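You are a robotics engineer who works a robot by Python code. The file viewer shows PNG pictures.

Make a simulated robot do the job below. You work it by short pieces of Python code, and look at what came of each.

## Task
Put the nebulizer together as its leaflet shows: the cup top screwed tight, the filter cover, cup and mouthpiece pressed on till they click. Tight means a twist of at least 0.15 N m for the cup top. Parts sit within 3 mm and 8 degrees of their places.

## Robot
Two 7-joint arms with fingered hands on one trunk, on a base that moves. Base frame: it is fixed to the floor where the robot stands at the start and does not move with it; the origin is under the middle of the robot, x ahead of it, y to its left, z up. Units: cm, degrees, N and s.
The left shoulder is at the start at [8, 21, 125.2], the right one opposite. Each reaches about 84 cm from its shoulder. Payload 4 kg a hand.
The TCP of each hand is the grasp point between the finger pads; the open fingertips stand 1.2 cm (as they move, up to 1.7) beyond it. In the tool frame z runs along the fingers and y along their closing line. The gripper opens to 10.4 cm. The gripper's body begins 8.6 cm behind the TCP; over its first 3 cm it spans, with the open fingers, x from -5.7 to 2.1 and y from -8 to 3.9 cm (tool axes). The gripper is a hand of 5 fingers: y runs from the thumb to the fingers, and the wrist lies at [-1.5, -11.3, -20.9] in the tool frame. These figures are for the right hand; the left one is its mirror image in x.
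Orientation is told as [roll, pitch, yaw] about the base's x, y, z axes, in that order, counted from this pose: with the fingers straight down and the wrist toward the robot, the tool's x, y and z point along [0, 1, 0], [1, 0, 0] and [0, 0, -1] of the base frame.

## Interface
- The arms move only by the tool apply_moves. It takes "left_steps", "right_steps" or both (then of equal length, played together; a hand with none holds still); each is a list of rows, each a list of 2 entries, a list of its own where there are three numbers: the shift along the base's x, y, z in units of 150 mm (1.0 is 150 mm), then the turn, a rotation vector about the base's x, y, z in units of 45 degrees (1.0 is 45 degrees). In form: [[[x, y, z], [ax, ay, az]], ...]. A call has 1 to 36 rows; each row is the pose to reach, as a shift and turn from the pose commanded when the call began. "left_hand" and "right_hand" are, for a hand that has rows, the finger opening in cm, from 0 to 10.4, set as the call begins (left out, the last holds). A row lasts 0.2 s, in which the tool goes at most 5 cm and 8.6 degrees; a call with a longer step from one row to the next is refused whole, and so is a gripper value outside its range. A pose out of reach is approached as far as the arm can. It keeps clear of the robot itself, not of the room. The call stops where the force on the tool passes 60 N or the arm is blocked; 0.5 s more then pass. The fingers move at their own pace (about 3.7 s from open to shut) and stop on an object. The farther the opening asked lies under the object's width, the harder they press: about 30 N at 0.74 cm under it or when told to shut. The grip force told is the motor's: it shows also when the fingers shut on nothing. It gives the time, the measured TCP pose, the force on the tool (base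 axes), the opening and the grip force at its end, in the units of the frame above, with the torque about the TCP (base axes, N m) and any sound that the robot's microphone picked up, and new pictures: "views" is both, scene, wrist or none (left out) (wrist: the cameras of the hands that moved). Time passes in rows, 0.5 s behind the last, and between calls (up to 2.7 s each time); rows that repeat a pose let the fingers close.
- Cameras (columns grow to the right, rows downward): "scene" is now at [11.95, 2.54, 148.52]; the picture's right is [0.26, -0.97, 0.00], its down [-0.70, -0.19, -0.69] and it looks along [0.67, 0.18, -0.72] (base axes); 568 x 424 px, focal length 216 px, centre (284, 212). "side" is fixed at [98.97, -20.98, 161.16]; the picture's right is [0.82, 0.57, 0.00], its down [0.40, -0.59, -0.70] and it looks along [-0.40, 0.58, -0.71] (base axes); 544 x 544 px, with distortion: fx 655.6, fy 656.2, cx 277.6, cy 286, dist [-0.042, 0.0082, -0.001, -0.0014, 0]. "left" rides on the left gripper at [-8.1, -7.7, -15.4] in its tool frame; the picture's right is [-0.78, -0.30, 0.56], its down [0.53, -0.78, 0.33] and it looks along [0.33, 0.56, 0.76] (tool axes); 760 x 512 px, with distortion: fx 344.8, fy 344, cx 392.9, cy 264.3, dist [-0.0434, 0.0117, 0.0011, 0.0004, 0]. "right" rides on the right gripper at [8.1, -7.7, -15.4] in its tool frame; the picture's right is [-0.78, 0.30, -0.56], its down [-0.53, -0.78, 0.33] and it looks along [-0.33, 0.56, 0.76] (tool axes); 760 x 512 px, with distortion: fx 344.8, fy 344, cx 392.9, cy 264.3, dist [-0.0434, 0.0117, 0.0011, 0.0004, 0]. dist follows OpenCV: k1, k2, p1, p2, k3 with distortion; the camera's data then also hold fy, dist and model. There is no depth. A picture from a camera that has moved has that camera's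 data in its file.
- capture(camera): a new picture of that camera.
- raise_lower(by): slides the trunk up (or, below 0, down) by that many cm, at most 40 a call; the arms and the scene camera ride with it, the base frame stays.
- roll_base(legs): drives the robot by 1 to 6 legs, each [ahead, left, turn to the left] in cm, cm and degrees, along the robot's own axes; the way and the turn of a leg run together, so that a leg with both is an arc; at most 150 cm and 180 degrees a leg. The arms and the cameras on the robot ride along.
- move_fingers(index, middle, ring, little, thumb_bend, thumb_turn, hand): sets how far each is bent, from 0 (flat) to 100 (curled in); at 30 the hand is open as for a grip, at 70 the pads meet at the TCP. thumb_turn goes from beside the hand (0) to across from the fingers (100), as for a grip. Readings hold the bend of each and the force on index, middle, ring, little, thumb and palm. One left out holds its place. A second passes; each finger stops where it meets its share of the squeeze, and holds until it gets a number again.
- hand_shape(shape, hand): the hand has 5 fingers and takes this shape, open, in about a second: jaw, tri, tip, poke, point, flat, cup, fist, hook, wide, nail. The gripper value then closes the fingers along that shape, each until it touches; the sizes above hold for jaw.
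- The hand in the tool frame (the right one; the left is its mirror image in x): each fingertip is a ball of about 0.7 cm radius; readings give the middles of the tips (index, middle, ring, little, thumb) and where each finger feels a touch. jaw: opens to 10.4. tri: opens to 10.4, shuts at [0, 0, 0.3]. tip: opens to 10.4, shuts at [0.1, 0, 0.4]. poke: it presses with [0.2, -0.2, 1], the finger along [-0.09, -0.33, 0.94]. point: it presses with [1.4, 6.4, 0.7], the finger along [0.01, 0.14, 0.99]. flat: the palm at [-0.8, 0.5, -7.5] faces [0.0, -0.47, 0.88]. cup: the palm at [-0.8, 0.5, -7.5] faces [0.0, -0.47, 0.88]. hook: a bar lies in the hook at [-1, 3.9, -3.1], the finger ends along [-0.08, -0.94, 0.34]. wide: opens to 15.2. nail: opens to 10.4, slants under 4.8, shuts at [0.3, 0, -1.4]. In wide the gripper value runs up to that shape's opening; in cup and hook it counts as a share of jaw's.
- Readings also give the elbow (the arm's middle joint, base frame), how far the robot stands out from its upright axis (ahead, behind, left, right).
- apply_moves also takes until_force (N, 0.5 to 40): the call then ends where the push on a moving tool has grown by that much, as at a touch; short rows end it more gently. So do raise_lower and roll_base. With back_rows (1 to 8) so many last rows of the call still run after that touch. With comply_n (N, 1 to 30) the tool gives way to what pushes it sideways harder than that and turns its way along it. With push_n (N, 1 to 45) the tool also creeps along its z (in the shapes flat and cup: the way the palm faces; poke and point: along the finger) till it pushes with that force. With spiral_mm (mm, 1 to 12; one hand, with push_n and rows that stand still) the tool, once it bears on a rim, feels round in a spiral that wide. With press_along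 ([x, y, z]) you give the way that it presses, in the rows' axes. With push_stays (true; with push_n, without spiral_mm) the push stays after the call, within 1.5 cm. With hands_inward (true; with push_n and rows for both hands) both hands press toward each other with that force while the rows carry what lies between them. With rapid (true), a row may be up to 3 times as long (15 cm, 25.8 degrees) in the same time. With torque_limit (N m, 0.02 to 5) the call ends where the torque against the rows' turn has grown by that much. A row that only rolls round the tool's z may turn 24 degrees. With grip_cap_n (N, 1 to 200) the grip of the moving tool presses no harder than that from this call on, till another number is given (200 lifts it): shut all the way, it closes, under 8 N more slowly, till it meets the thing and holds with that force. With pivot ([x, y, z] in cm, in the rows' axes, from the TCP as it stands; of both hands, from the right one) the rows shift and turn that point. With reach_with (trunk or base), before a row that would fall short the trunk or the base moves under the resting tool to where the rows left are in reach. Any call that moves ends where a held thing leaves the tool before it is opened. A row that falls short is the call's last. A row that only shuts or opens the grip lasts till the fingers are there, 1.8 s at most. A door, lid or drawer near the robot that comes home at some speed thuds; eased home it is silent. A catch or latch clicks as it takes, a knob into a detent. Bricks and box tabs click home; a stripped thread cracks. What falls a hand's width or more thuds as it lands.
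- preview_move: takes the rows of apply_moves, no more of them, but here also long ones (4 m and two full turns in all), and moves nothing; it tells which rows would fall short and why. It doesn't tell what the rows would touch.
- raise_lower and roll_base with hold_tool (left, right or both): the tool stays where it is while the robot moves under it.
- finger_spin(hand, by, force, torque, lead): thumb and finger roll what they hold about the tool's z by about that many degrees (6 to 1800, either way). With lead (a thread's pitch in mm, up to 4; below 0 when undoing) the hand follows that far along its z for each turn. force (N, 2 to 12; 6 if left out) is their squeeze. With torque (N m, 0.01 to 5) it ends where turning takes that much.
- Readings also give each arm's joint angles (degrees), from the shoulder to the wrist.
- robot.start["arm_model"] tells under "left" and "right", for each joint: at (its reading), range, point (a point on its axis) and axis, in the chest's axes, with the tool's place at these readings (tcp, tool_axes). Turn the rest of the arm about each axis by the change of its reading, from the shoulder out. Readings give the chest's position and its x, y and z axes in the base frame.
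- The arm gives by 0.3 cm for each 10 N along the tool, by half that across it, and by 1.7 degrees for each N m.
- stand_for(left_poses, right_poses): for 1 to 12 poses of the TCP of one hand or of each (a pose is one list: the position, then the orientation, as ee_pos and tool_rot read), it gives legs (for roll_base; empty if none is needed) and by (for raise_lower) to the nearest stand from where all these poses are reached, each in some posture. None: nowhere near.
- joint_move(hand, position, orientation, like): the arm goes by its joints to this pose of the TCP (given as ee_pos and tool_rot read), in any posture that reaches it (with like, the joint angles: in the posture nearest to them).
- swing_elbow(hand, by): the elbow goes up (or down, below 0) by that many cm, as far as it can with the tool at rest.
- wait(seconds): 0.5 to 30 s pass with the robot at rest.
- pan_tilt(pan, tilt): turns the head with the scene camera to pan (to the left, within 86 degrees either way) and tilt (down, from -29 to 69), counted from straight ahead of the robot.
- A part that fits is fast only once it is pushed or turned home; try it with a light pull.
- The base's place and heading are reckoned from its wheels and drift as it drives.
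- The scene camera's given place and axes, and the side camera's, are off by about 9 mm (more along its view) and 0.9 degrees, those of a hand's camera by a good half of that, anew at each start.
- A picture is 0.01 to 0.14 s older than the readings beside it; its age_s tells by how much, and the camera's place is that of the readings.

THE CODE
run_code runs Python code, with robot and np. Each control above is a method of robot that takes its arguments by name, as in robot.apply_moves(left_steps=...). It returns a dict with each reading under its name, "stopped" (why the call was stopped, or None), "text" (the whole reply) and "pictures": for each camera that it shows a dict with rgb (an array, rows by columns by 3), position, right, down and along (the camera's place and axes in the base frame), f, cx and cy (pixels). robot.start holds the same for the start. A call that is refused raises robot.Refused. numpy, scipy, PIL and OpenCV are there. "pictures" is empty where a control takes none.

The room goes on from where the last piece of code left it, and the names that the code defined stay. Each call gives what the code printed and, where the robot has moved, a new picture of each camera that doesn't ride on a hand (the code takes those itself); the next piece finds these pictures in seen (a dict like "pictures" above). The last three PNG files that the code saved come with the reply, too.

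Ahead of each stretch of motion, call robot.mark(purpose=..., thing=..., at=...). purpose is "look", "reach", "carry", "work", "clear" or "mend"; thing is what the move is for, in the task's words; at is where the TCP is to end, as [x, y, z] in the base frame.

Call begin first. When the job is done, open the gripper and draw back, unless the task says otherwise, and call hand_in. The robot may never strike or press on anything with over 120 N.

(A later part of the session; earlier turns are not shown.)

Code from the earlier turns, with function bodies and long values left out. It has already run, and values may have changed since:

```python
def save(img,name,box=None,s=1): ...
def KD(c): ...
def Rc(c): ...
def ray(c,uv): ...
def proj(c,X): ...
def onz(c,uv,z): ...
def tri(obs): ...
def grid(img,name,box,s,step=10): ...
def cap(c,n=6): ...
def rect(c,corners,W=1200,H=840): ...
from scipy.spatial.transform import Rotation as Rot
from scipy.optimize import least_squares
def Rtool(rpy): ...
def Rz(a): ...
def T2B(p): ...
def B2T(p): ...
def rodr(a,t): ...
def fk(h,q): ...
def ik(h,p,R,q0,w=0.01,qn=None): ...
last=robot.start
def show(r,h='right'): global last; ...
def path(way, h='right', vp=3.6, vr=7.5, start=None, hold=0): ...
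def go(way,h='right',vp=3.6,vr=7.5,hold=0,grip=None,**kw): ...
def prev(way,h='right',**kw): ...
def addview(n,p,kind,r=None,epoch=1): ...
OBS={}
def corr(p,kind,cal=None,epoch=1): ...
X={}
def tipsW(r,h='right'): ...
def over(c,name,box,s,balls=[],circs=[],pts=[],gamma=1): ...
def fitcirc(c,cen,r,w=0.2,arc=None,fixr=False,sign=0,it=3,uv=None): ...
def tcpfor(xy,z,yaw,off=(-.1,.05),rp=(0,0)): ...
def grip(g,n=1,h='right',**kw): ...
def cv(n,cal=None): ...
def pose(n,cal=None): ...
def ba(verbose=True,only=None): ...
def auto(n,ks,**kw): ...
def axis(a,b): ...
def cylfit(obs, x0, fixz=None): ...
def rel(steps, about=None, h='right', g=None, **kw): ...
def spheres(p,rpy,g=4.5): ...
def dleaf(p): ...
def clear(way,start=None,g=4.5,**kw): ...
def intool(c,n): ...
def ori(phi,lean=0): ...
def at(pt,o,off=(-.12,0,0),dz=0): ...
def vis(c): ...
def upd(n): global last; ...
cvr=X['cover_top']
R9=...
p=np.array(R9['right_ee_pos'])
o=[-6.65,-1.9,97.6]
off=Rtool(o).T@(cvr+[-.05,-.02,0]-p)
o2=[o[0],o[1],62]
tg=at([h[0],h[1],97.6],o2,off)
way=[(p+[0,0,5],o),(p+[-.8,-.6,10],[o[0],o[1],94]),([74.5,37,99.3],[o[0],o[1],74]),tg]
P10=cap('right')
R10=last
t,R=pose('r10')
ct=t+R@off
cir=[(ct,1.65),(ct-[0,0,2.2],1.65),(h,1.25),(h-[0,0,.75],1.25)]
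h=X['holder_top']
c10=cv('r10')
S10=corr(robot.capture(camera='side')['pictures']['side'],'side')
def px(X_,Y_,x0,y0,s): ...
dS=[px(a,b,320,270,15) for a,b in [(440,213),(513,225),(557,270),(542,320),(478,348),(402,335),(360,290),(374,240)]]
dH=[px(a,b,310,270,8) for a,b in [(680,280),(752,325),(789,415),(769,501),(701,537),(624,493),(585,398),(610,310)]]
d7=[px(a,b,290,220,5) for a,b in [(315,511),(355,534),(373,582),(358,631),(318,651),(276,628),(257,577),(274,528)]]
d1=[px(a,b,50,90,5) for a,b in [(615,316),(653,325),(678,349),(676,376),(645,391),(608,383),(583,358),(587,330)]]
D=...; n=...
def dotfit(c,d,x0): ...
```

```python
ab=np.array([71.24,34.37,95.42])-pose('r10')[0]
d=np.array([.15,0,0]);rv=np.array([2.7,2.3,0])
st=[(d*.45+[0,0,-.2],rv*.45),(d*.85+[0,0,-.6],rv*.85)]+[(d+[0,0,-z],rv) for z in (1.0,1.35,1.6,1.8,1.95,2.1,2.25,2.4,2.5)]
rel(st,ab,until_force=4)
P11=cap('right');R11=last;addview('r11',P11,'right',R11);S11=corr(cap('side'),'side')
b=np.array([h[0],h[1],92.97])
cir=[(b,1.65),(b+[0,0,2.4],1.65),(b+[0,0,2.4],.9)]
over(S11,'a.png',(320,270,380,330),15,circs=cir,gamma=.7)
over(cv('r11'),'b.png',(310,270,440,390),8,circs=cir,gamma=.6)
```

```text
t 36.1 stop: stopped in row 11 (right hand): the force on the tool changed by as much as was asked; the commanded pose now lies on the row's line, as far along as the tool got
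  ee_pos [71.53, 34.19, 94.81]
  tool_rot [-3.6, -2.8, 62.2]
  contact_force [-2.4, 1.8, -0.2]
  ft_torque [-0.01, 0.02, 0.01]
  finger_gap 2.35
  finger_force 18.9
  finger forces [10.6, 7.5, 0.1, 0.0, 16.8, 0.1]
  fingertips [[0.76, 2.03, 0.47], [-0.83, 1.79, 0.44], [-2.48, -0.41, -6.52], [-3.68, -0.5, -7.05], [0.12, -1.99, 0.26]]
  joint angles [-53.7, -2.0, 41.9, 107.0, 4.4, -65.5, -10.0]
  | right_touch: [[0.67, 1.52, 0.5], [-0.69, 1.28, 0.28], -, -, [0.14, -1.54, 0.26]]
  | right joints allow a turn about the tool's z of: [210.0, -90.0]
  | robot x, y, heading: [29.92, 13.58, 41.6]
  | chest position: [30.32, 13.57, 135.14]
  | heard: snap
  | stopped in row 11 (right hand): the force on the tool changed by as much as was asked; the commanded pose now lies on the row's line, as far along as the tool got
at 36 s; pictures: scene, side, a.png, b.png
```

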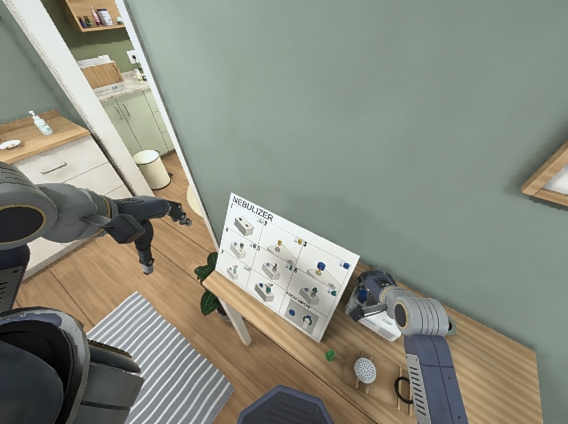

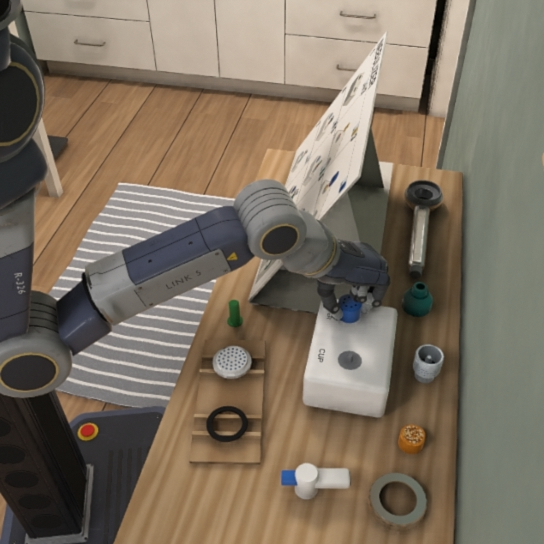

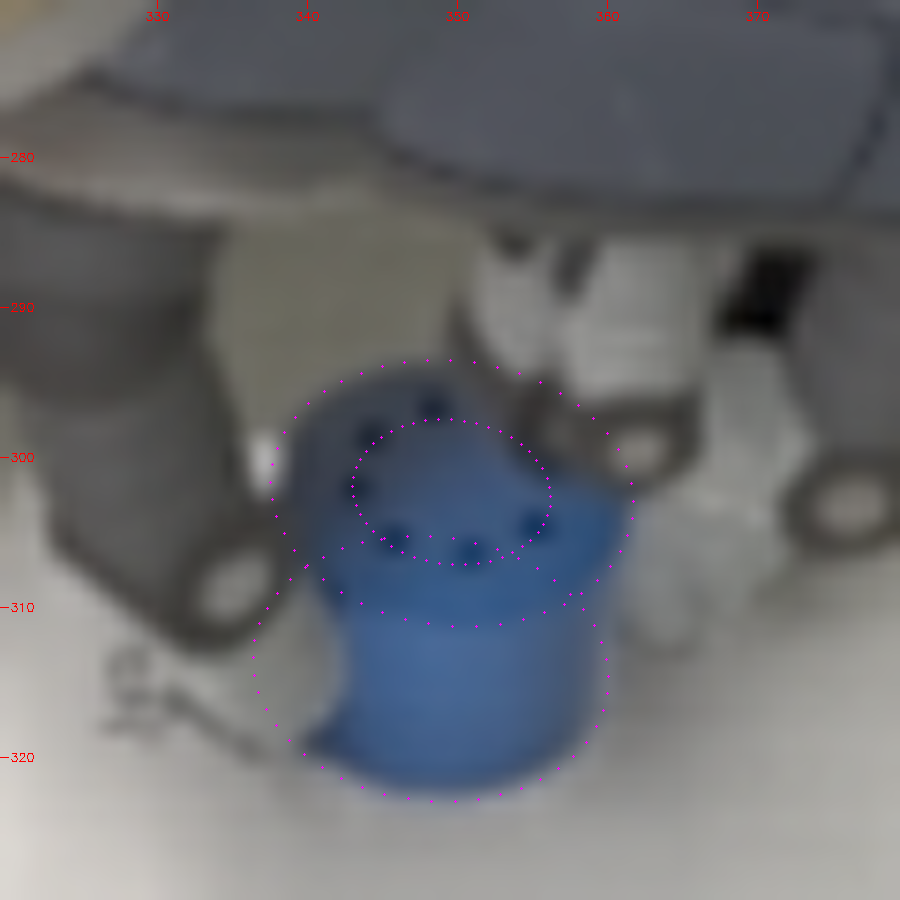

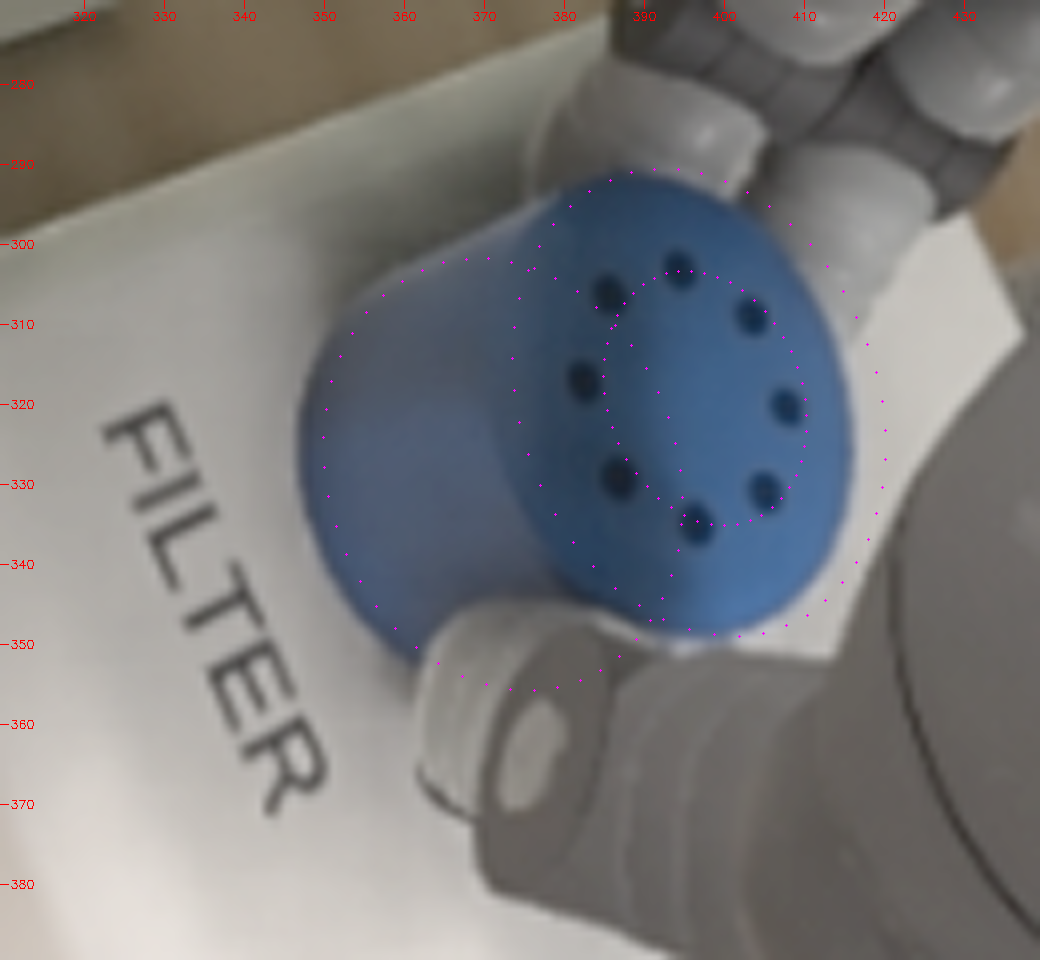

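```python
robot.mark(purpose='work',thing='filter cover',at=[71.5,34.2,94.8])
O=[0,0,0]
rel([([-.03,.02,-z],O) for z in (.1,.2,.3)],until_force=8)
rel([([0,0,z],O) for z in (.15,.3,.38,.45,.45)])
```

```text
t 37.2 stop: None
  ee_pos [71.57, 34.44, 94.7]
  tool_rot [-3.6, -3.0, 62.1]
  contact_force [-0.7, 1.2, 4.1]
  ft_torque [0.0, 0.09, -0.02]
  finger_gap 2.46
  finger_force 19.9
  finger forces [11.5, 7.6, 0.0, 0.0, 18.4, 0.0]
  fingertips [[0.88, 1.9, 0.45], [-0.81, 1.78, 0.26], [-2.48, -0.41, -6.52], [-3.68, -0.5, -7.05], [0.12, -1.99, 0.26]]
  joint angles [-53.7, -2.0, 41.9, 106.8, 4.3, -65.1, -9.9]
  | right_touch: [[0.82, 1.49, 0.34], [-0.7, 1.24, 0.31], -, -, [0.15, -1.56, 0.3]]
  | right joints allow a turn about the tool's z of: [200.0, -90.0]
  | robot x, y, heading: [29.92, 13.58, 41.6]
  | chest position: [30.35, 13.51, 135.18]
t 38.6 stop: None
  ee_pos [71.64, 34.24, 94.8]
  tool_rot [-3.5, -2.9, 62.2]
  contact_force [-1.5, 1.0, -2.6]
  ft_torque [-0.02, 0.03, -0.03]
  finger_gap 2.4
  finger_force 20.0
  finger forces [10.8, 6.6, 0.1, 0.1, 16.6, 0.0]
  fingertips [[0.78, 1.91, 0.37], [-0.77, 1.8, 0.29], [-2.48, -0.41, -6.52], [-3.68, -0.5, -7.05], [0.12, -1.99, 0.26]]
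  joint angles [-53.6, -1.9, 41.9, 107.0, 4.3, -65.6, -10.0]
  | right_touch: [[0.83, 1.48, 0.44], [-0.54, 1.31, 0.26], -, -, [0.09, -1.54, 0.33]]
  | right joints allow a turn about the tool's z of: [210.0, -90.0]
  | robot x, y, heading: [29.92, 13.58, 41.6]
  | chest position: [30.35, 13.52, 135.16]
at 39 s; pictures: scene, side
```

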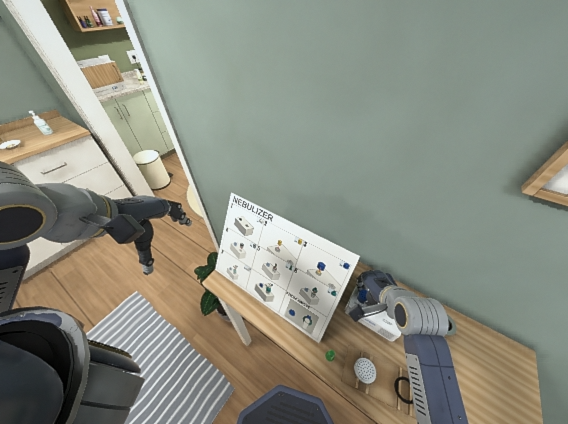

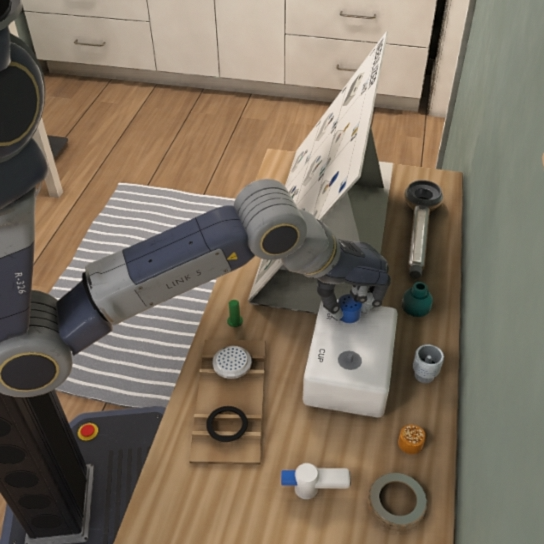

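```python
robot.mark(purpose='clear',thing='filter cover',at=[71.6,34.2,98])
cup=X['cup_rim'];oc=ori(75,14);gp=np.array([cup[0],cup[1],89.55])
p=last['right_ee_pos'];o=last['right_tool_rot']
way=[([p[0],p[1],97.6],[o[0],o[1],64]),([77,34.8,99.3],[-9,-3,82]),at(gp+[-.4,-.1,0],oc,dz=7.2),at(gp,oc,dz=4)]
clear(way+[at(gp,oc)]);prev(way+[at(gp,oc)])
grip(5.0,n=2)
robot.mark(purpose='reach',thing='cup',at=at(gp,oc)[0])
go(way,vp=2.2,vr=6)
P12=cap('right');R12=last;addview('r12',P12,'right',R12);S12=corr(cap('side'),'side')
auto('r12',['cupdisc','neck_top','cup_rim'])
over(S12,'a.png',(295,240,480,420),5,circs=cir,gamma=.7)
over(cv('r12'),'b.png',(0,0,760,512),1.7,pts=vis(cv('r12')),gamma=.6)
over(cv('r12'),'c.png',(290,250,450,410),6,pts=vis(cv('r12')),gamma=.8)
```

```text
10 {'leaf': (np.float64(4.2), 'knuckle', 1), 'wall': (np.float64(0.5), 'curl', 7)}
10 every row is in reach
right fingertips at the last pose, as now bent (base frame): [[82.3, 38.1, 89.2], [83.8, 38.1, 89.7], [84.2, 35.5, 96.5], [85.3, 35.5, 97.3], [83.5, 34.2, 89.2]]
t 40.4 stop: None
  ee_pos [71.63, 34.29, 94.89]
  tool_rot [-3.6, -2.9, 62.2]
  contact_force [-0.3, 0.6, 0.7]
  ft_torque [-0.01, -0.02, 0.0]
  finger_gap 5.05
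  finger_force 0.0
  finger forces [0.1, 0.0, 0.0, 0.0, 0.0, 0.0]
  fingertips [[0.77, 3.23, 0.44], [-0.9, 3.13, 0.37], [-2.44, -0.83, -5.63], [-3.7, -0.84, -6.27], [0.0, -3.28, 0.29]]
  joint angles [-53.6, -1.9, 41.9, 107.1, 4.3, -65.6, -10.1]
  | right joints allow a turn about the tool's z of: [210.0, -90.0]
  | robot x, y, heading: [29.92, 13.58, 41.6]
  | chest position: [30.36, 13.48, 135.16]
t 43.0 stop: None
  ee_pos [83.37, 36.05, 93.46]
  tool_rot [-13.3, -3.8, 97.7]
  contact_force [1.1, -1.6, -0.1]
  ft_torque [0.0, 0.01, 0.0]
  finger_gap 5.03
  finger_force 0.1
  finger forces [0.1, 0.0, 0.0, 0.1, 0.1, 0.0]
  fingertips [[0.77, 3.23, 0.44], [-0.9, 3.13, 0.37], [-2.5, -0.63, -5.53], [-3.7, -0.84, -6.27], [0.0, -3.28, 0.29]]
  joint angles [-24.1, 24.7, 46.6, 80.9, 20.2, -78.2, -84.0]
  | right joints allow a turn about the tool's z of: [230.0, -130.0]
  | robot x, y, heading: [29.92, 13.58, 41.6]
  | chest position: [30.39, 13.45, 134.99]
cupdisc r12 r 1.56 med 0.008 1.0 d [0.02 0.07] True
neck_top r12 r 0.65 med 0.007 1.0 d [-0.01 -0.  ] True
cup_rim r12 r 1.57 med 0.008 1.0 d [-0.01 -0.  ] True
at 43 s; pictures: scene, side, a.png, b.png, c.png
```

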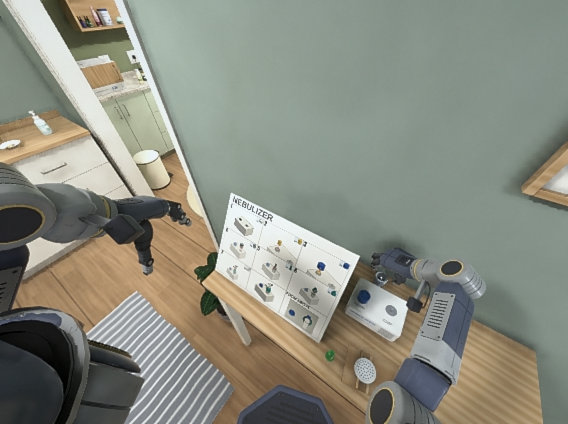

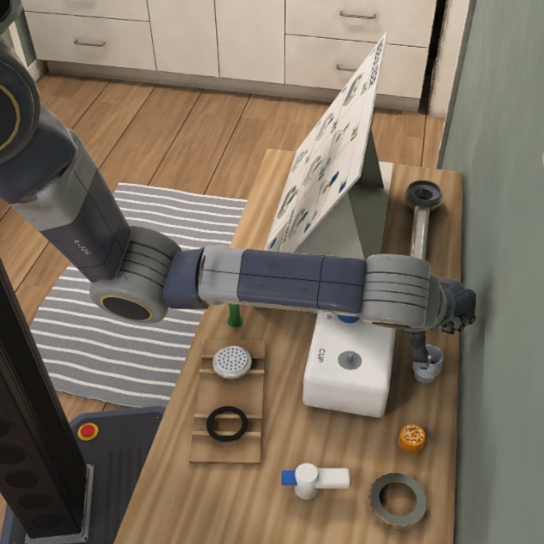

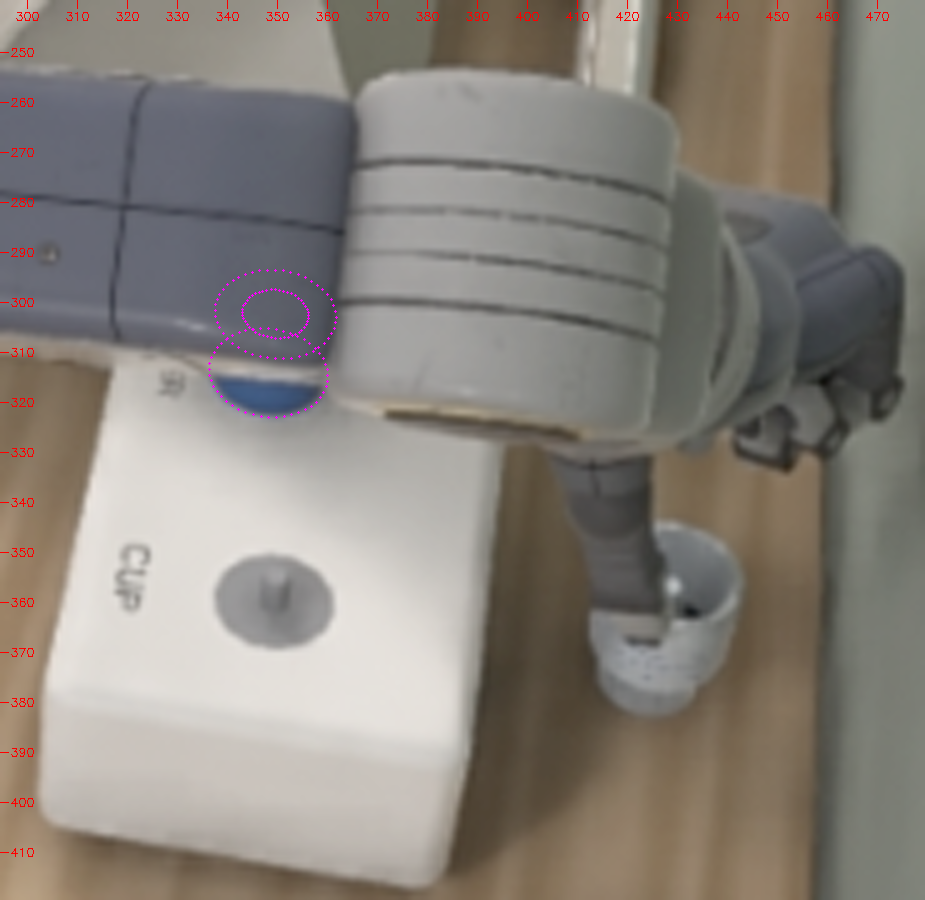

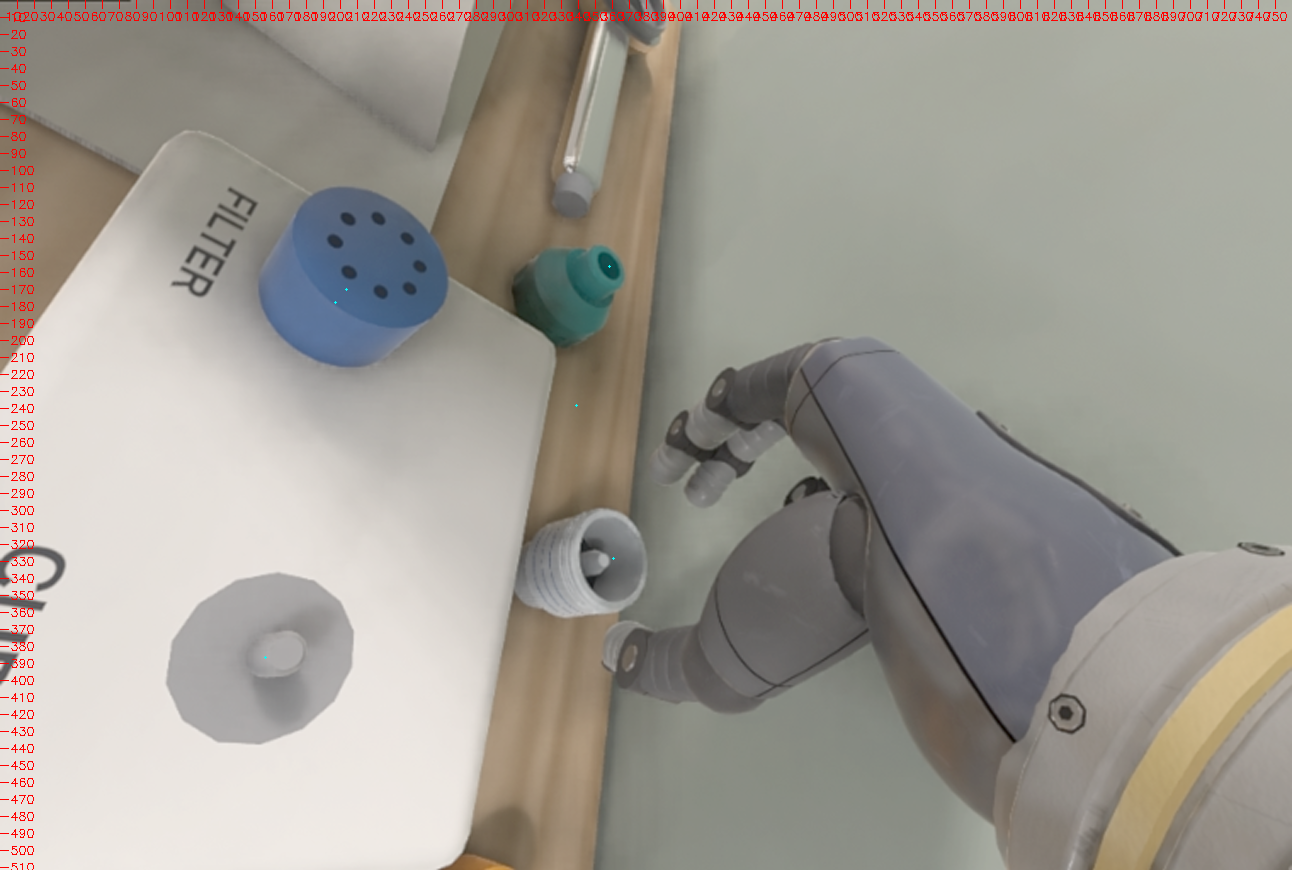

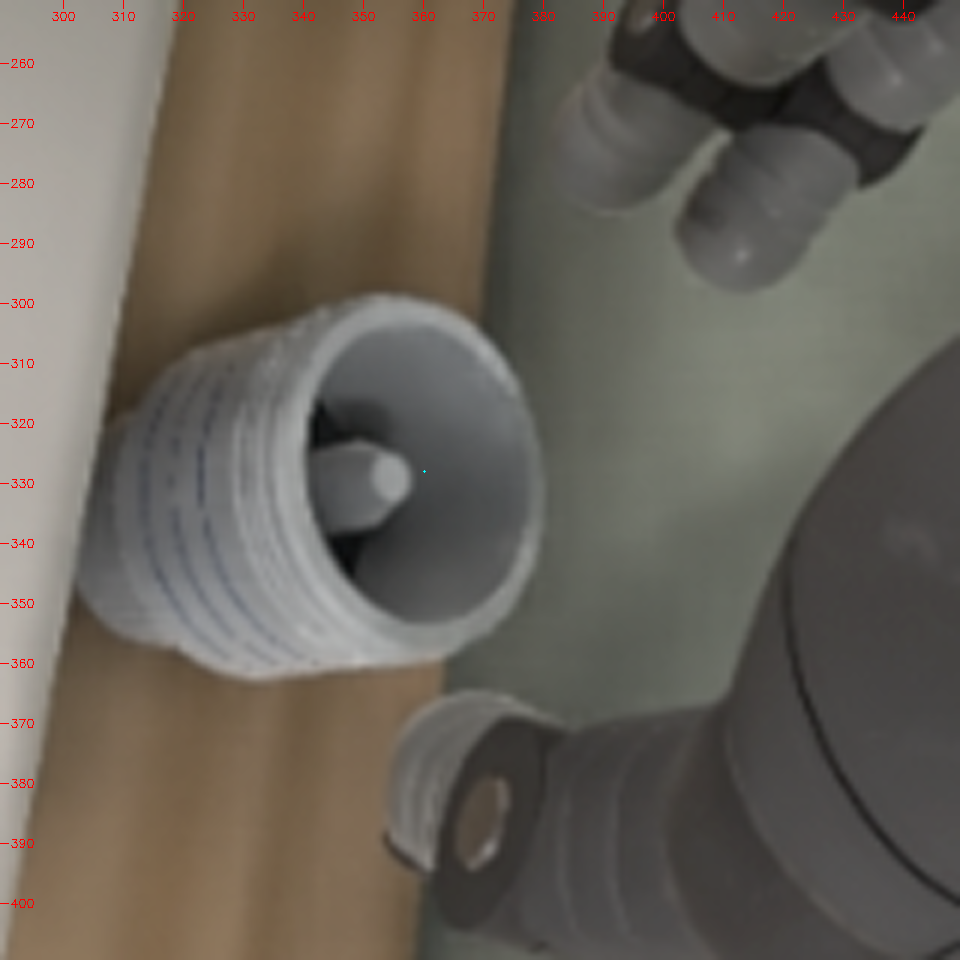

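```python
c12=cv('r12')
print('jet',tri([(c12,(354.5,329.2)),(cv('S'),(428.8,356.5)),(cv('r1'),(242.5,186.8))]))
print('nozzle top',tri([(c12,(283/1.7,652/1.7)),(cv('S'),(349.5,354.5)),(cv('r1'),(231.5,276.8)),(cv('r2'),(461/1.6,338/1.6))]))
for k in ['filter_top','cover_top','hole']: pass
gp=np.array([cup[0],cup[1],89.25])
go([at(gp,oc,off=(-.12,0,0))],vp=.9,until_force=4)
P13=cap('right');R13=last;addview('r13',P13,'right',R13)
over(cv('r13'),'a.png',(320,240,470,400),5,pts=vis(cv('r13')),gamma=.8)
if not R13['stopped']:
    grip(0,grip_cap_n=22)
    P14=cap('right');R14=last;addview('r14',P14,'right',R14)
    over(cv('r14'),'b.png',(320,240,470,400),5,pts=vis(cv('r14')),gamma=.8)
```

```text
jet (array([83.38, 36.22, 89.98]), [0.02, 0.02, 0.01])
nozzle top (array([75.48, 27.49, 94.  ]), [0.06, 0.03, 0.02, 0.06])
t 45.2 stop: None
  ee_pos [83.17, 36.23, 89.39]
  tool_rot [-13.8, -3.4, 98.1]
  contact_force [0.6, 0.2, -0.5]
  ft_torque [0.0, -0.01, 0.01]
  finger_gap 5.03
  finger_force 0.0
  finger forces [0.0, 0.0, 0.0, 0.0, 0.0, 0.0]
  fingertips [[0.77, 3.23, 0.44], [-0.9, 3.13, 0.37], [-2.5, -0.63, -5.53], [-3.7, -0.84, -6.27], [0.0, -3.28, 0.29]]
  joint angles [-23.9, 23.0, 46.4, 74.6, 21.9, -71.4, -87.5]
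  | right joints allow a turn about the tool's z of: [220.0, -120.0]
  | robot x, y, heading: [29.92, 13.58, 41.6]
  | chest position: [30.39, 13.45, 134.99]
t 46.9 stop: None
  ee_pos [83.12, 36.27, 89.36]
  tool_rot [-13.8, -3.2, 98.2]
  contact_force [-0.3, -0.2, 0.6]
  ft_torque [-0.01, -0.02, 0.0]
  finger_gap 2.74
  finger_force 22.2
  finger forces [12.1, 9.8, 0.0, 0.0, 21.8, 0.0]
  fingertips [[0.79, 1.96, 0.43], [-0.91, 2.12, 0.34], [-2.47, -0.71, -6.02], [-3.6, -0.8, -6.61], [-0.02, -2.42, 0.34]]
  joint angles [-24.0, 23.0, 46.4, 74.5, 21.9, -71.3, -87.5]
  | right_touch: [[0.67, 1.69, 0.39], [-0.79, 1.72, 0.27], -, -, [-0.04, -1.86, 0.33]]
  | right joints allow a turn about the tool's z of: [220.0, -120.0]
  | robot x, y, heading: [29.92, 13.58, 41.6]
  | chest position: [30.38, 13.45, 134.99]
at 47 s; pictures: scene, side, a.png, b.png
```

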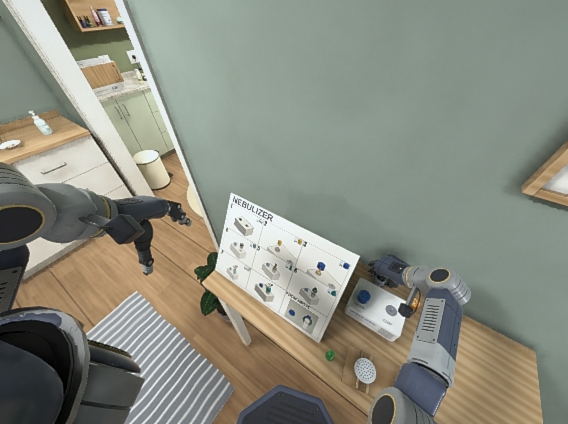

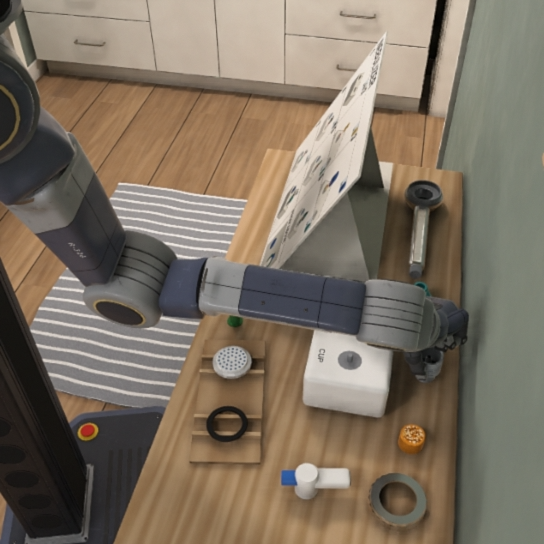

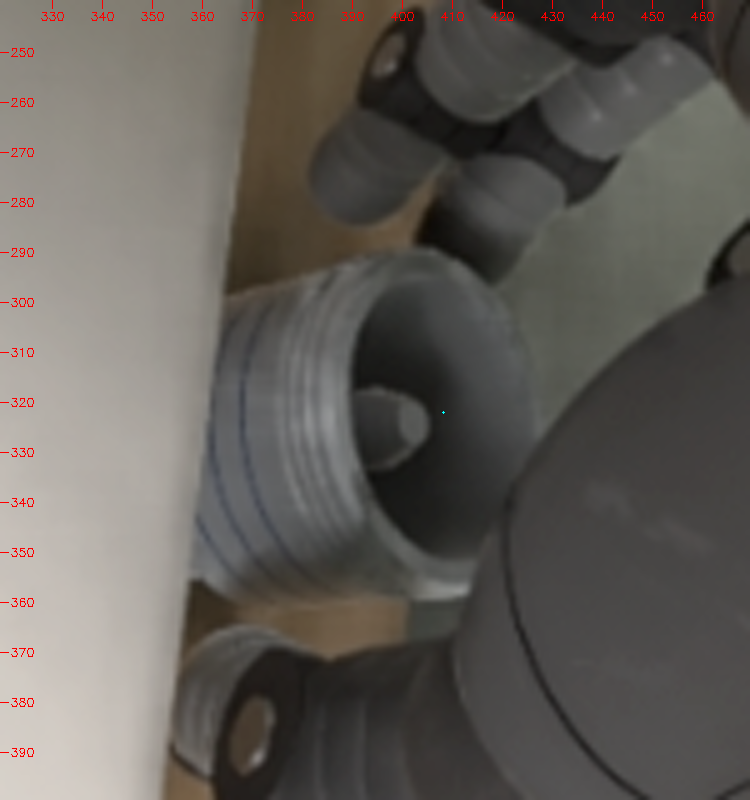

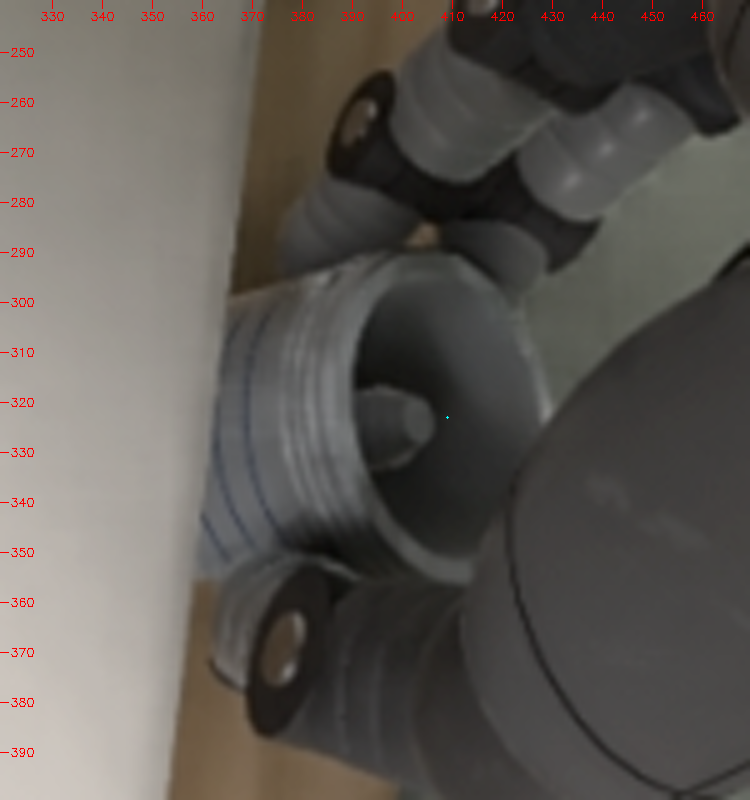

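```python
p=np.array([83.2,36.23,89.33]);o=[-13.6,-3.5,98.0]
off=Rtool(o).T@(cup+[.04,.02,0]-p);print(off)
nz=np.array([75.5,27.48,92.97]);o2=[o[0],o[1],64]
tg=at([nz[0],nz[1],99.35],o2,off)
way=[(p+[-.1,0,5],o),(p+[-1,-.9,9.6],[o[0],o[1],93]),([78.5,30.7,100.3],[o[0],o[1],75]),tg]
clear(way);prev(way)
robot.mark(purpose='carry',thing='cup',at=[tg[0][0],tg[0][1],96.4])
last=dict(last,right_ee_pos=p.tolist(),right_tool_rot=o)
go(way,vp=2.2,vr=6)
P15=cap('right');R15=last;addview('r15',P15,'right',R15);S15=corr(cap('side'),'side')
auto('r15',['neck_top'])
t,R=pose('r15');ct=t+R@off
cir=[(ct,1.57),(ct-[0,0,4.55],1.5),(nz,1.56),(nz+[0,0,1.03],.36)]
over(S15,'a.png',(320,315,380,375),15,circs=cir,gamma=.9)
over(cv('r15'),'b.png',(310,270,440,390),8,circs=cir,gamma=.9)
over(cv('r15'),'c.png',(0,0,760,512),1.6,pts=vis(cv('r15')))
```

```text
[-0.5004704   0.06426656 -1.04896115]
9 {'leaf': (np.float64(9.2), 'knuckle', 6), 'wall': (np.float64(0.6), 'curl', 0)}
9 every row is in reach
right fingertips at the last pose, as now bent (base frame): [[75.5, 29.9, 97.7], [77.1, 29.1, 98.3], [75.7, 26.2, 104.7], [76.5, 25.7, 105.5], [74.3, 25.5, 97.7]]
t 49.8 stop: None
  ee_pos [75.17, 27.79, 98.31]
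  tool_rot [-13.7, -3.8, 64.1]
  contact_force [-0.4, 0.2, 0.3]
  ft_torque [-0.02, 0.05, -0.01]
  finger_gap 2.73
  finger_force 21.9
  finger forces [12.1, 9.8, 0.1, 0.0, 21.9, 0.0]
  fingertips [[0.79, 1.96, 0.43], [-0.91, 2.12, 0.34], [-2.53, -0.5, -6.54], [-3.69, -0.47, -7.02], [-0.02, -2.42, 0.34]]
  joint angles [-46.9, -8.5, 41.8, 117.4, 5.3, -68.1, -19.2]
  | right_touch: [[0.68, 1.71, 0.38], [-0.81, 1.72, 0.28], -, -, [-0.05, -1.93, 0.24]]
  | right joints allow a turn about the tool's z of: [220.0, -70.0]
  | robot x, y, heading: [29.92, 13.58, 41.6]
  | chest position: [30.29, 13.42, 135.07]
neck_top r15 r 0.64 med 0.014 1.0 d [-0.08 -0.16] True
at 50 s; pictures: scene, side, a.png, b.png, c.png
```

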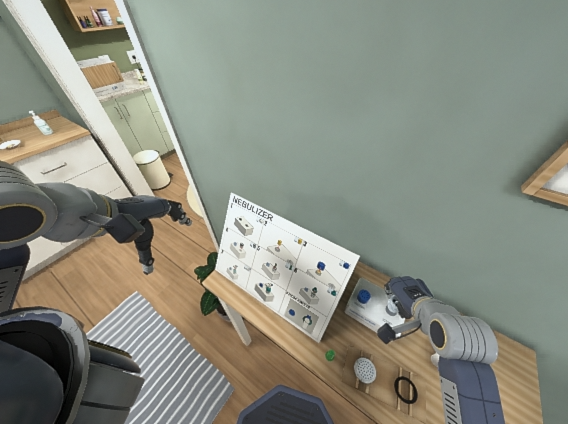

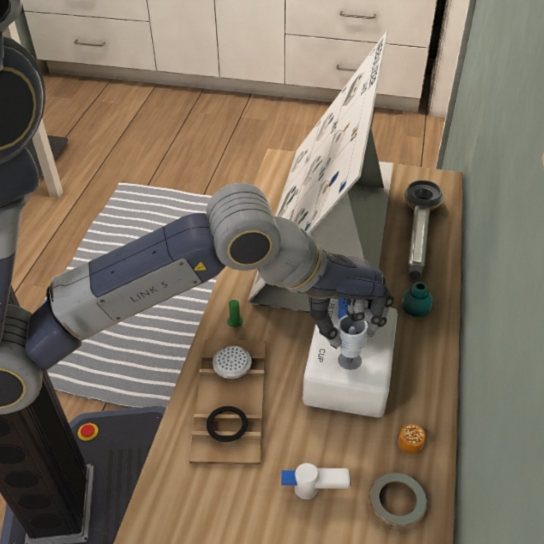

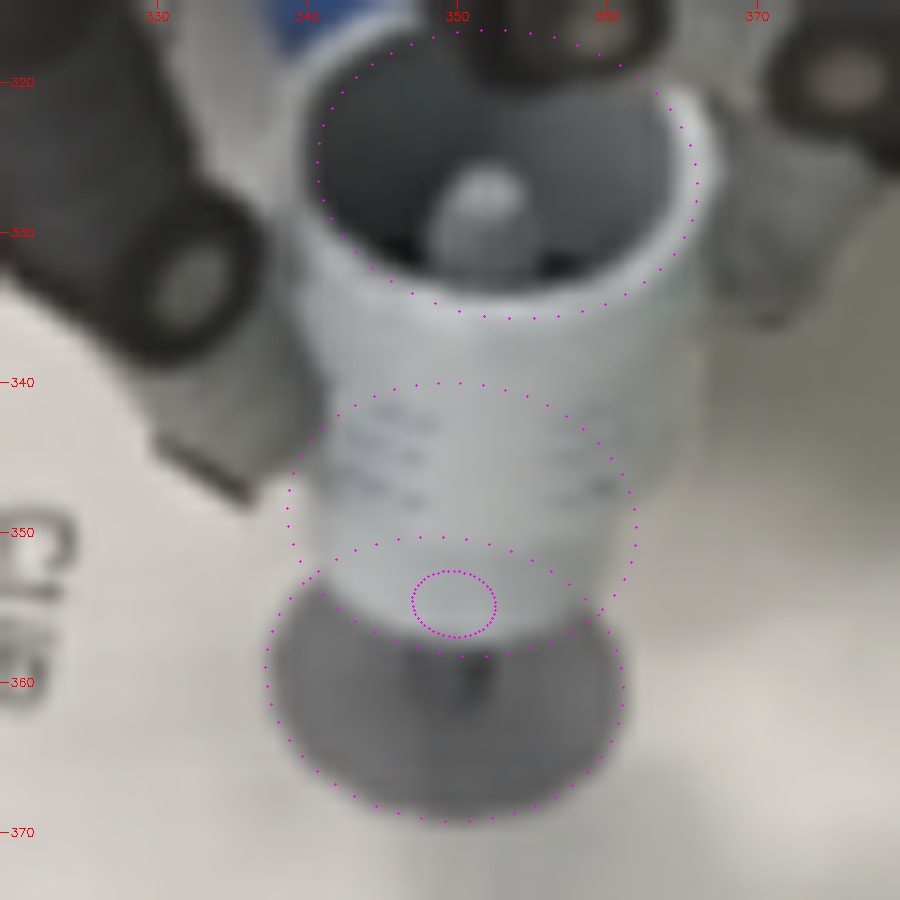

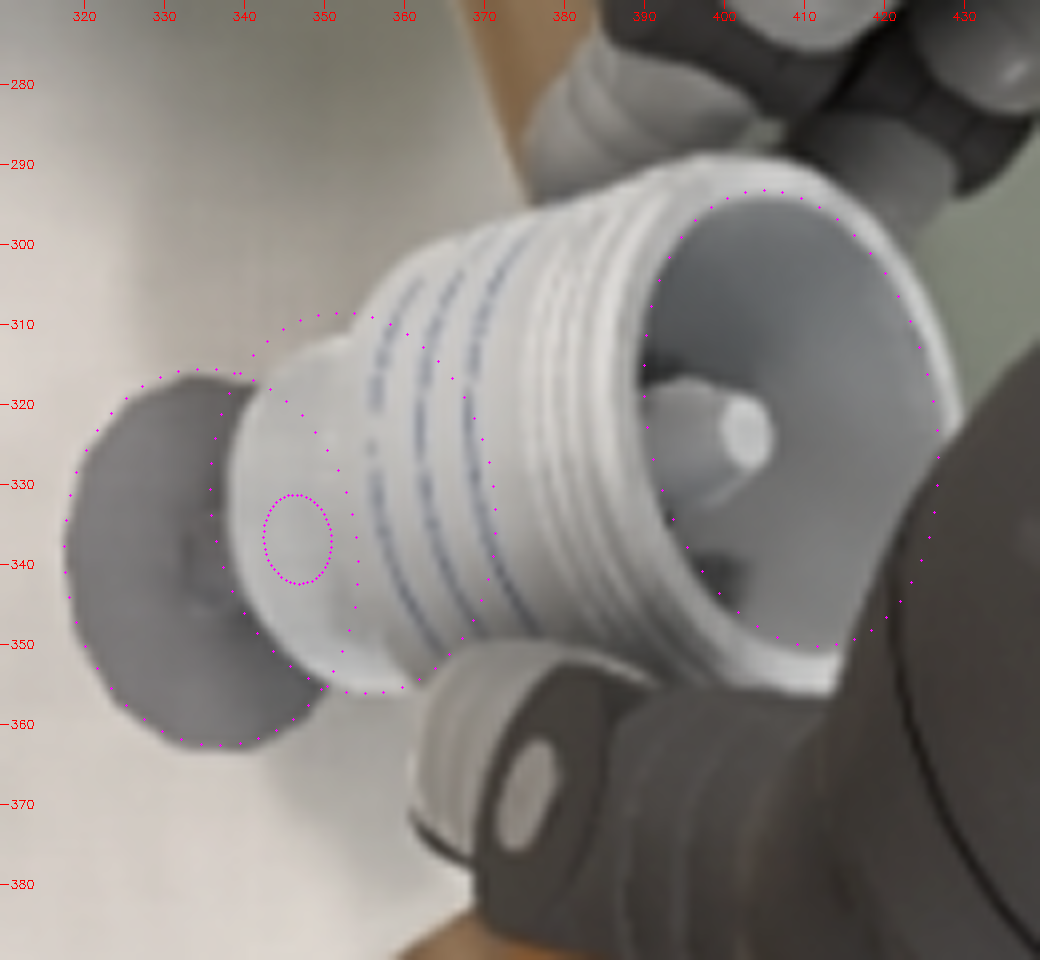

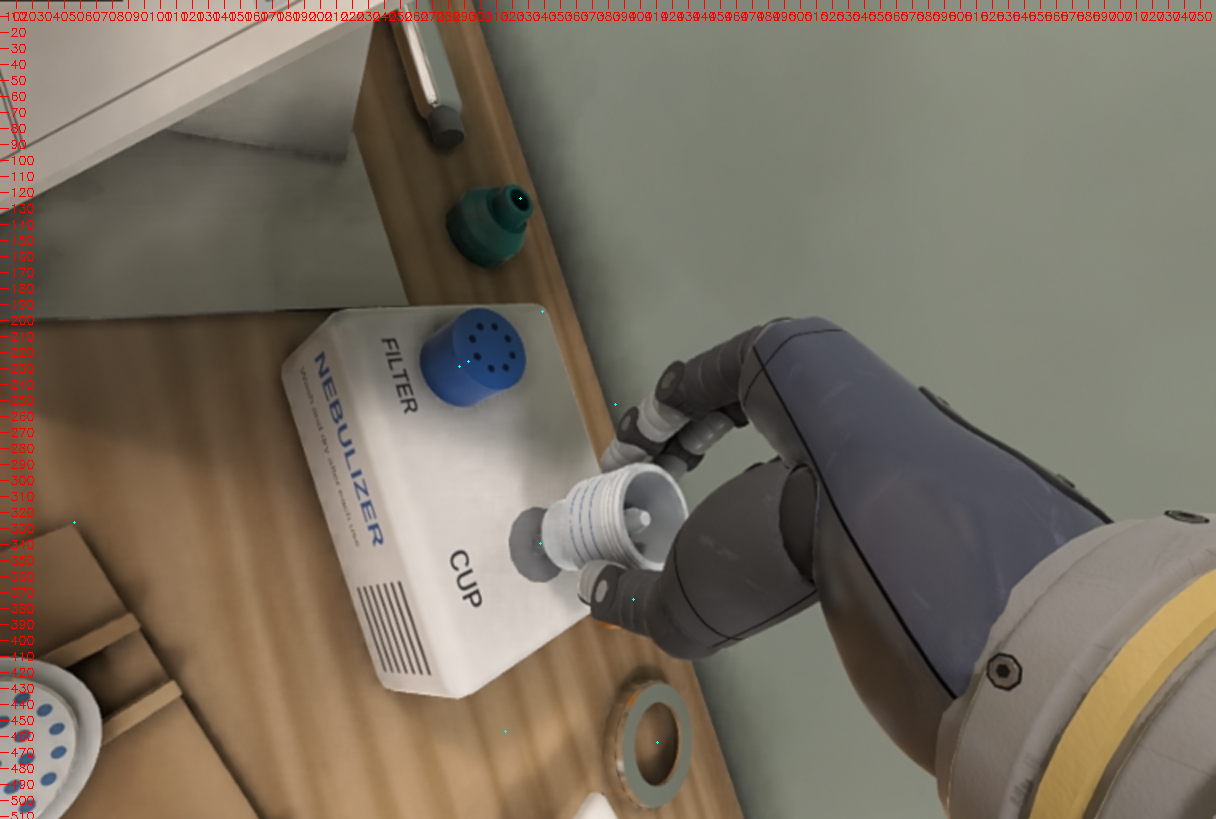

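```python
def near(c,p,half,mid=0):
    dd=c['position']-p;a=np.degrees(np.arctan2(dd[1],dd[0]))+mid;return [(a-half,a+half)]
c15=cv('r15')
d1=fitcirc(c15,nz,1.56,arc=near(c15,nz,105),fixr=True,sign=1);d2=fitcirc(S15,nz,1.56,arc=near(S15,nz,110),sign=1);print('disc',d1,d2)
OBS['cupdisc']['r15']=tuple(proj(c15,d1[0]));OBS['board1']['r15']=(75/1.6-.2,523/1.6-.2)
ba(only=['cupdisc','neck_top','baffle_top','baffle_bot','mouth_top']);c15=cv('r15');S15=dict(cv('S'),rgb=S15['rgb'])
d1=fitcirc(c15,nz,1.56,arc=near(c15,nz,105),fixr=True,sign=1);d2=fitcirc(S15,nz,1.56,arc=near(S15,nz,110),sign=1)
print('disc',tri([(c15,proj(c15,d1[0])),(S15,proj(S15,d2[0]))]))
r1=fitcirc(c15,ct,1.57,arc=near(c15,ct,110),sign=1);r2=fitcirc(S15,ct+[-.1,.1,0],1.55,arc=near(S15,ct,115),sign=1,w=.3);print(r1,r2)
rim=tri([(c15,proj(c15,r1[0])),(S15,proj(S15,r2[0]))]);print('rim',rim)
print('jet',tri([(c15,px(746,433,310,270,8)),(S15,px(487,190,320,315,15))]))
cb=ct-[0,0,4.5]
b1=fitcirc(c15,cb,1.4,arc=near(c15,cb,85),sign=-1);b2=fitcirc(S15,cb,b1[1],arc=near(S15,cb,55),sign=-1,fixr=True);print(b1,b2)
foot=tri([(c15,proj(c15,b1[0])),(S15,proj(S15,b2[0]))]);print('foot',foot)
```

```text
disc (array([75.50837234, 27.41996352, 92.97      ]), 1.56, 0.011781106438861877, np.float64(1.0)) (array([75.5303317 , 27.48596373, 92.97      ]), np.float64(1.562009767053612), 0.011377555667726913, np.float64(1.0))
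S rms 0.14 {} 
r0 rms 0.49 {'mouth_top': [0.5, -1.0], 'steel': [0.3, 1.0]} [ 0.   -0.    0.   -0.01  0.01  0.01]
l0 rms 0.55 {'mouth_top': [-0.6, -1.6], 'board1': [-0.8, -0.7]} [-0.01  0.    0.   -0.03  0.01 -0.02]
r1 rms 0.29 {} [ 0.01  0.05 -0.03  0.05  0.03 -0.07]
r2 rms 0.56 {'cup_rim': [0.9, 1.6]} [ 0.06 -0.01  0.02 -0.05 -0.05 -0.13]
r3 rms 0.22 {} [ 0.01  0.02 -0.03  0.02  0.01  0.  ]
r5 rms 0.31 {} [-0.05 -0.02 -0.06  0.03  0.02  0.04]
r7 rms 0.09 {} [ 0.02 -0.   -0.02 -0.   -0.   -0.02]
r10 rms 0.28 {} [-0.02 -0.02  0.08 -0.09  0.05  0.08]
r12 rms 0.15 {} [-0.01 -0.04  0.01  0.03 -0.03  0.01]
r15 rms 0.13 {} [-0.01  0.02  0.04  0.07  0.01  0.03]
side [-1.79 -0.4   0.41  0.5  -0.33 -0.19]
right [ 0.17  0.08 -0.92  0.17  0.06 -0.84]
{'cupdisc': [75.54, 27.47, 92.97], 'baffle_top': [55.19, 29.13, 90.07], 'baffle_bot': [55.19, 29.13, 86.16], 'mouth_top': [78.69, 12.2, 89.88], 'neck_top': [76.55, 47.7, 90.14]}
disc (array([75.53, 27.47, 92.98]), [0.01, 0.01])
(array([75.35509189, 27.66277823, 99.4494058 ]), np.float64(1.5761302358816327), 0.006302448624201151, np.float64(0.9594594594594594)) (array([75.14493522, 27.80189491, 99.4494058 ]), np.float64(1.5475908476407492), 0.01746198840647062, np.float64(1.0))
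rim (array([75.2 , 27.65, 99.6 ]), [0.03, 0.03])
jet (array([75.22, 27.64, 99.14]), [0.03, 0.03])
(array([75.41729448, 27.62254799, 94.9494058 ]), np.float64(1.400009862016623), 0.005932018960110419, np.float64(1.0)) (array([75.34924272, 27.65360534, 94.9494058 ]), np.float64(1.400009862016623), 0.006569272638035084, np.float64(1.0))
foot (array([75.37, 27.61, 95.  ]), [0.0, 0.0])
at 50 s; pictures: none, as the robot has not moved
```

```python
ab=foot[0]-pose('r15')[0]
d=np.array([.15,-.13,0]);rv=np.array([.5,2.0,0])
st=[(d*.45+[0,0,-.15],rv*.45),(d*.85+[0,0,-.4],rv*.85)]+[(d+[0,0,-z],rv) for z in (.65,.85,1.05,1.25,1.45,1.65,1.85,2.0,2.15,2.3,2.45)]
rel(st,ab,until_force=7)
P16=cap('right');R16=last;addview('r16',P16,'right',R16);S16=corr(cap('side'),'side')
nz=np.array([75.53,27.47,92.97])
cir=[(nz+[0,0,4.6],1.57),(nz,1.4)]
over(S16,'a.png',(320,315,380,375),15,circs=cir,gamma=.9)
over(cv('r16'),'b.png',(310,270,440,390),8,circs=cir,gamma=.9)
```

```text
t 53.1 stop: stopped in row 13 (right hand): the force on the tool changed by as much as was asked; the commanded pose now lies on the row's line, as far along as the tool got
  ee_pos [75.46, 27.56, 96.29]
  tool_rot [-11.8, -3.3, 64.1]
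  contact_force [-1.8, 0.5, 2.9]
  ft_torque [0.02, 0.01, 0.03]
  finger_gap 2.67
  finger_force 22.4
  finger forces [11.1, 10.0, 0.0, 0.0, 21.3, 0.1]
  fingertips [[0.79, 1.96, 0.43], [-0.91, 2.12, 0.34], [-2.47, -0.53, -6.64], [-3.66, -0.51, -7.01], [-0.13, -2.38, 0.26]]
  joint angles [-45.7, -9.3, 42.0, 114.0, 8.4, -65.1, -20.4]
  | right_touch: [[0.7, 1.64, 0.4], [-0.79, 1.7, 0.28], -, -, [-0.15, -1.87, 0.28]]
  | right joints allow a turn about the tool's z of: [220.0, -70.0]
  | robot x, y, heading: [29.92, 13.58, 41.6]
  | chest position: [30.25, 13.39, 135.06]
  | heard: snap
  | stopped in row 13 (right hand): the force on the tool changed by as much as was asked; the commanded pose now lies on the row's line, as far along as the tool got
at 53 s; pictures: scene, side, a.png, b.png
```

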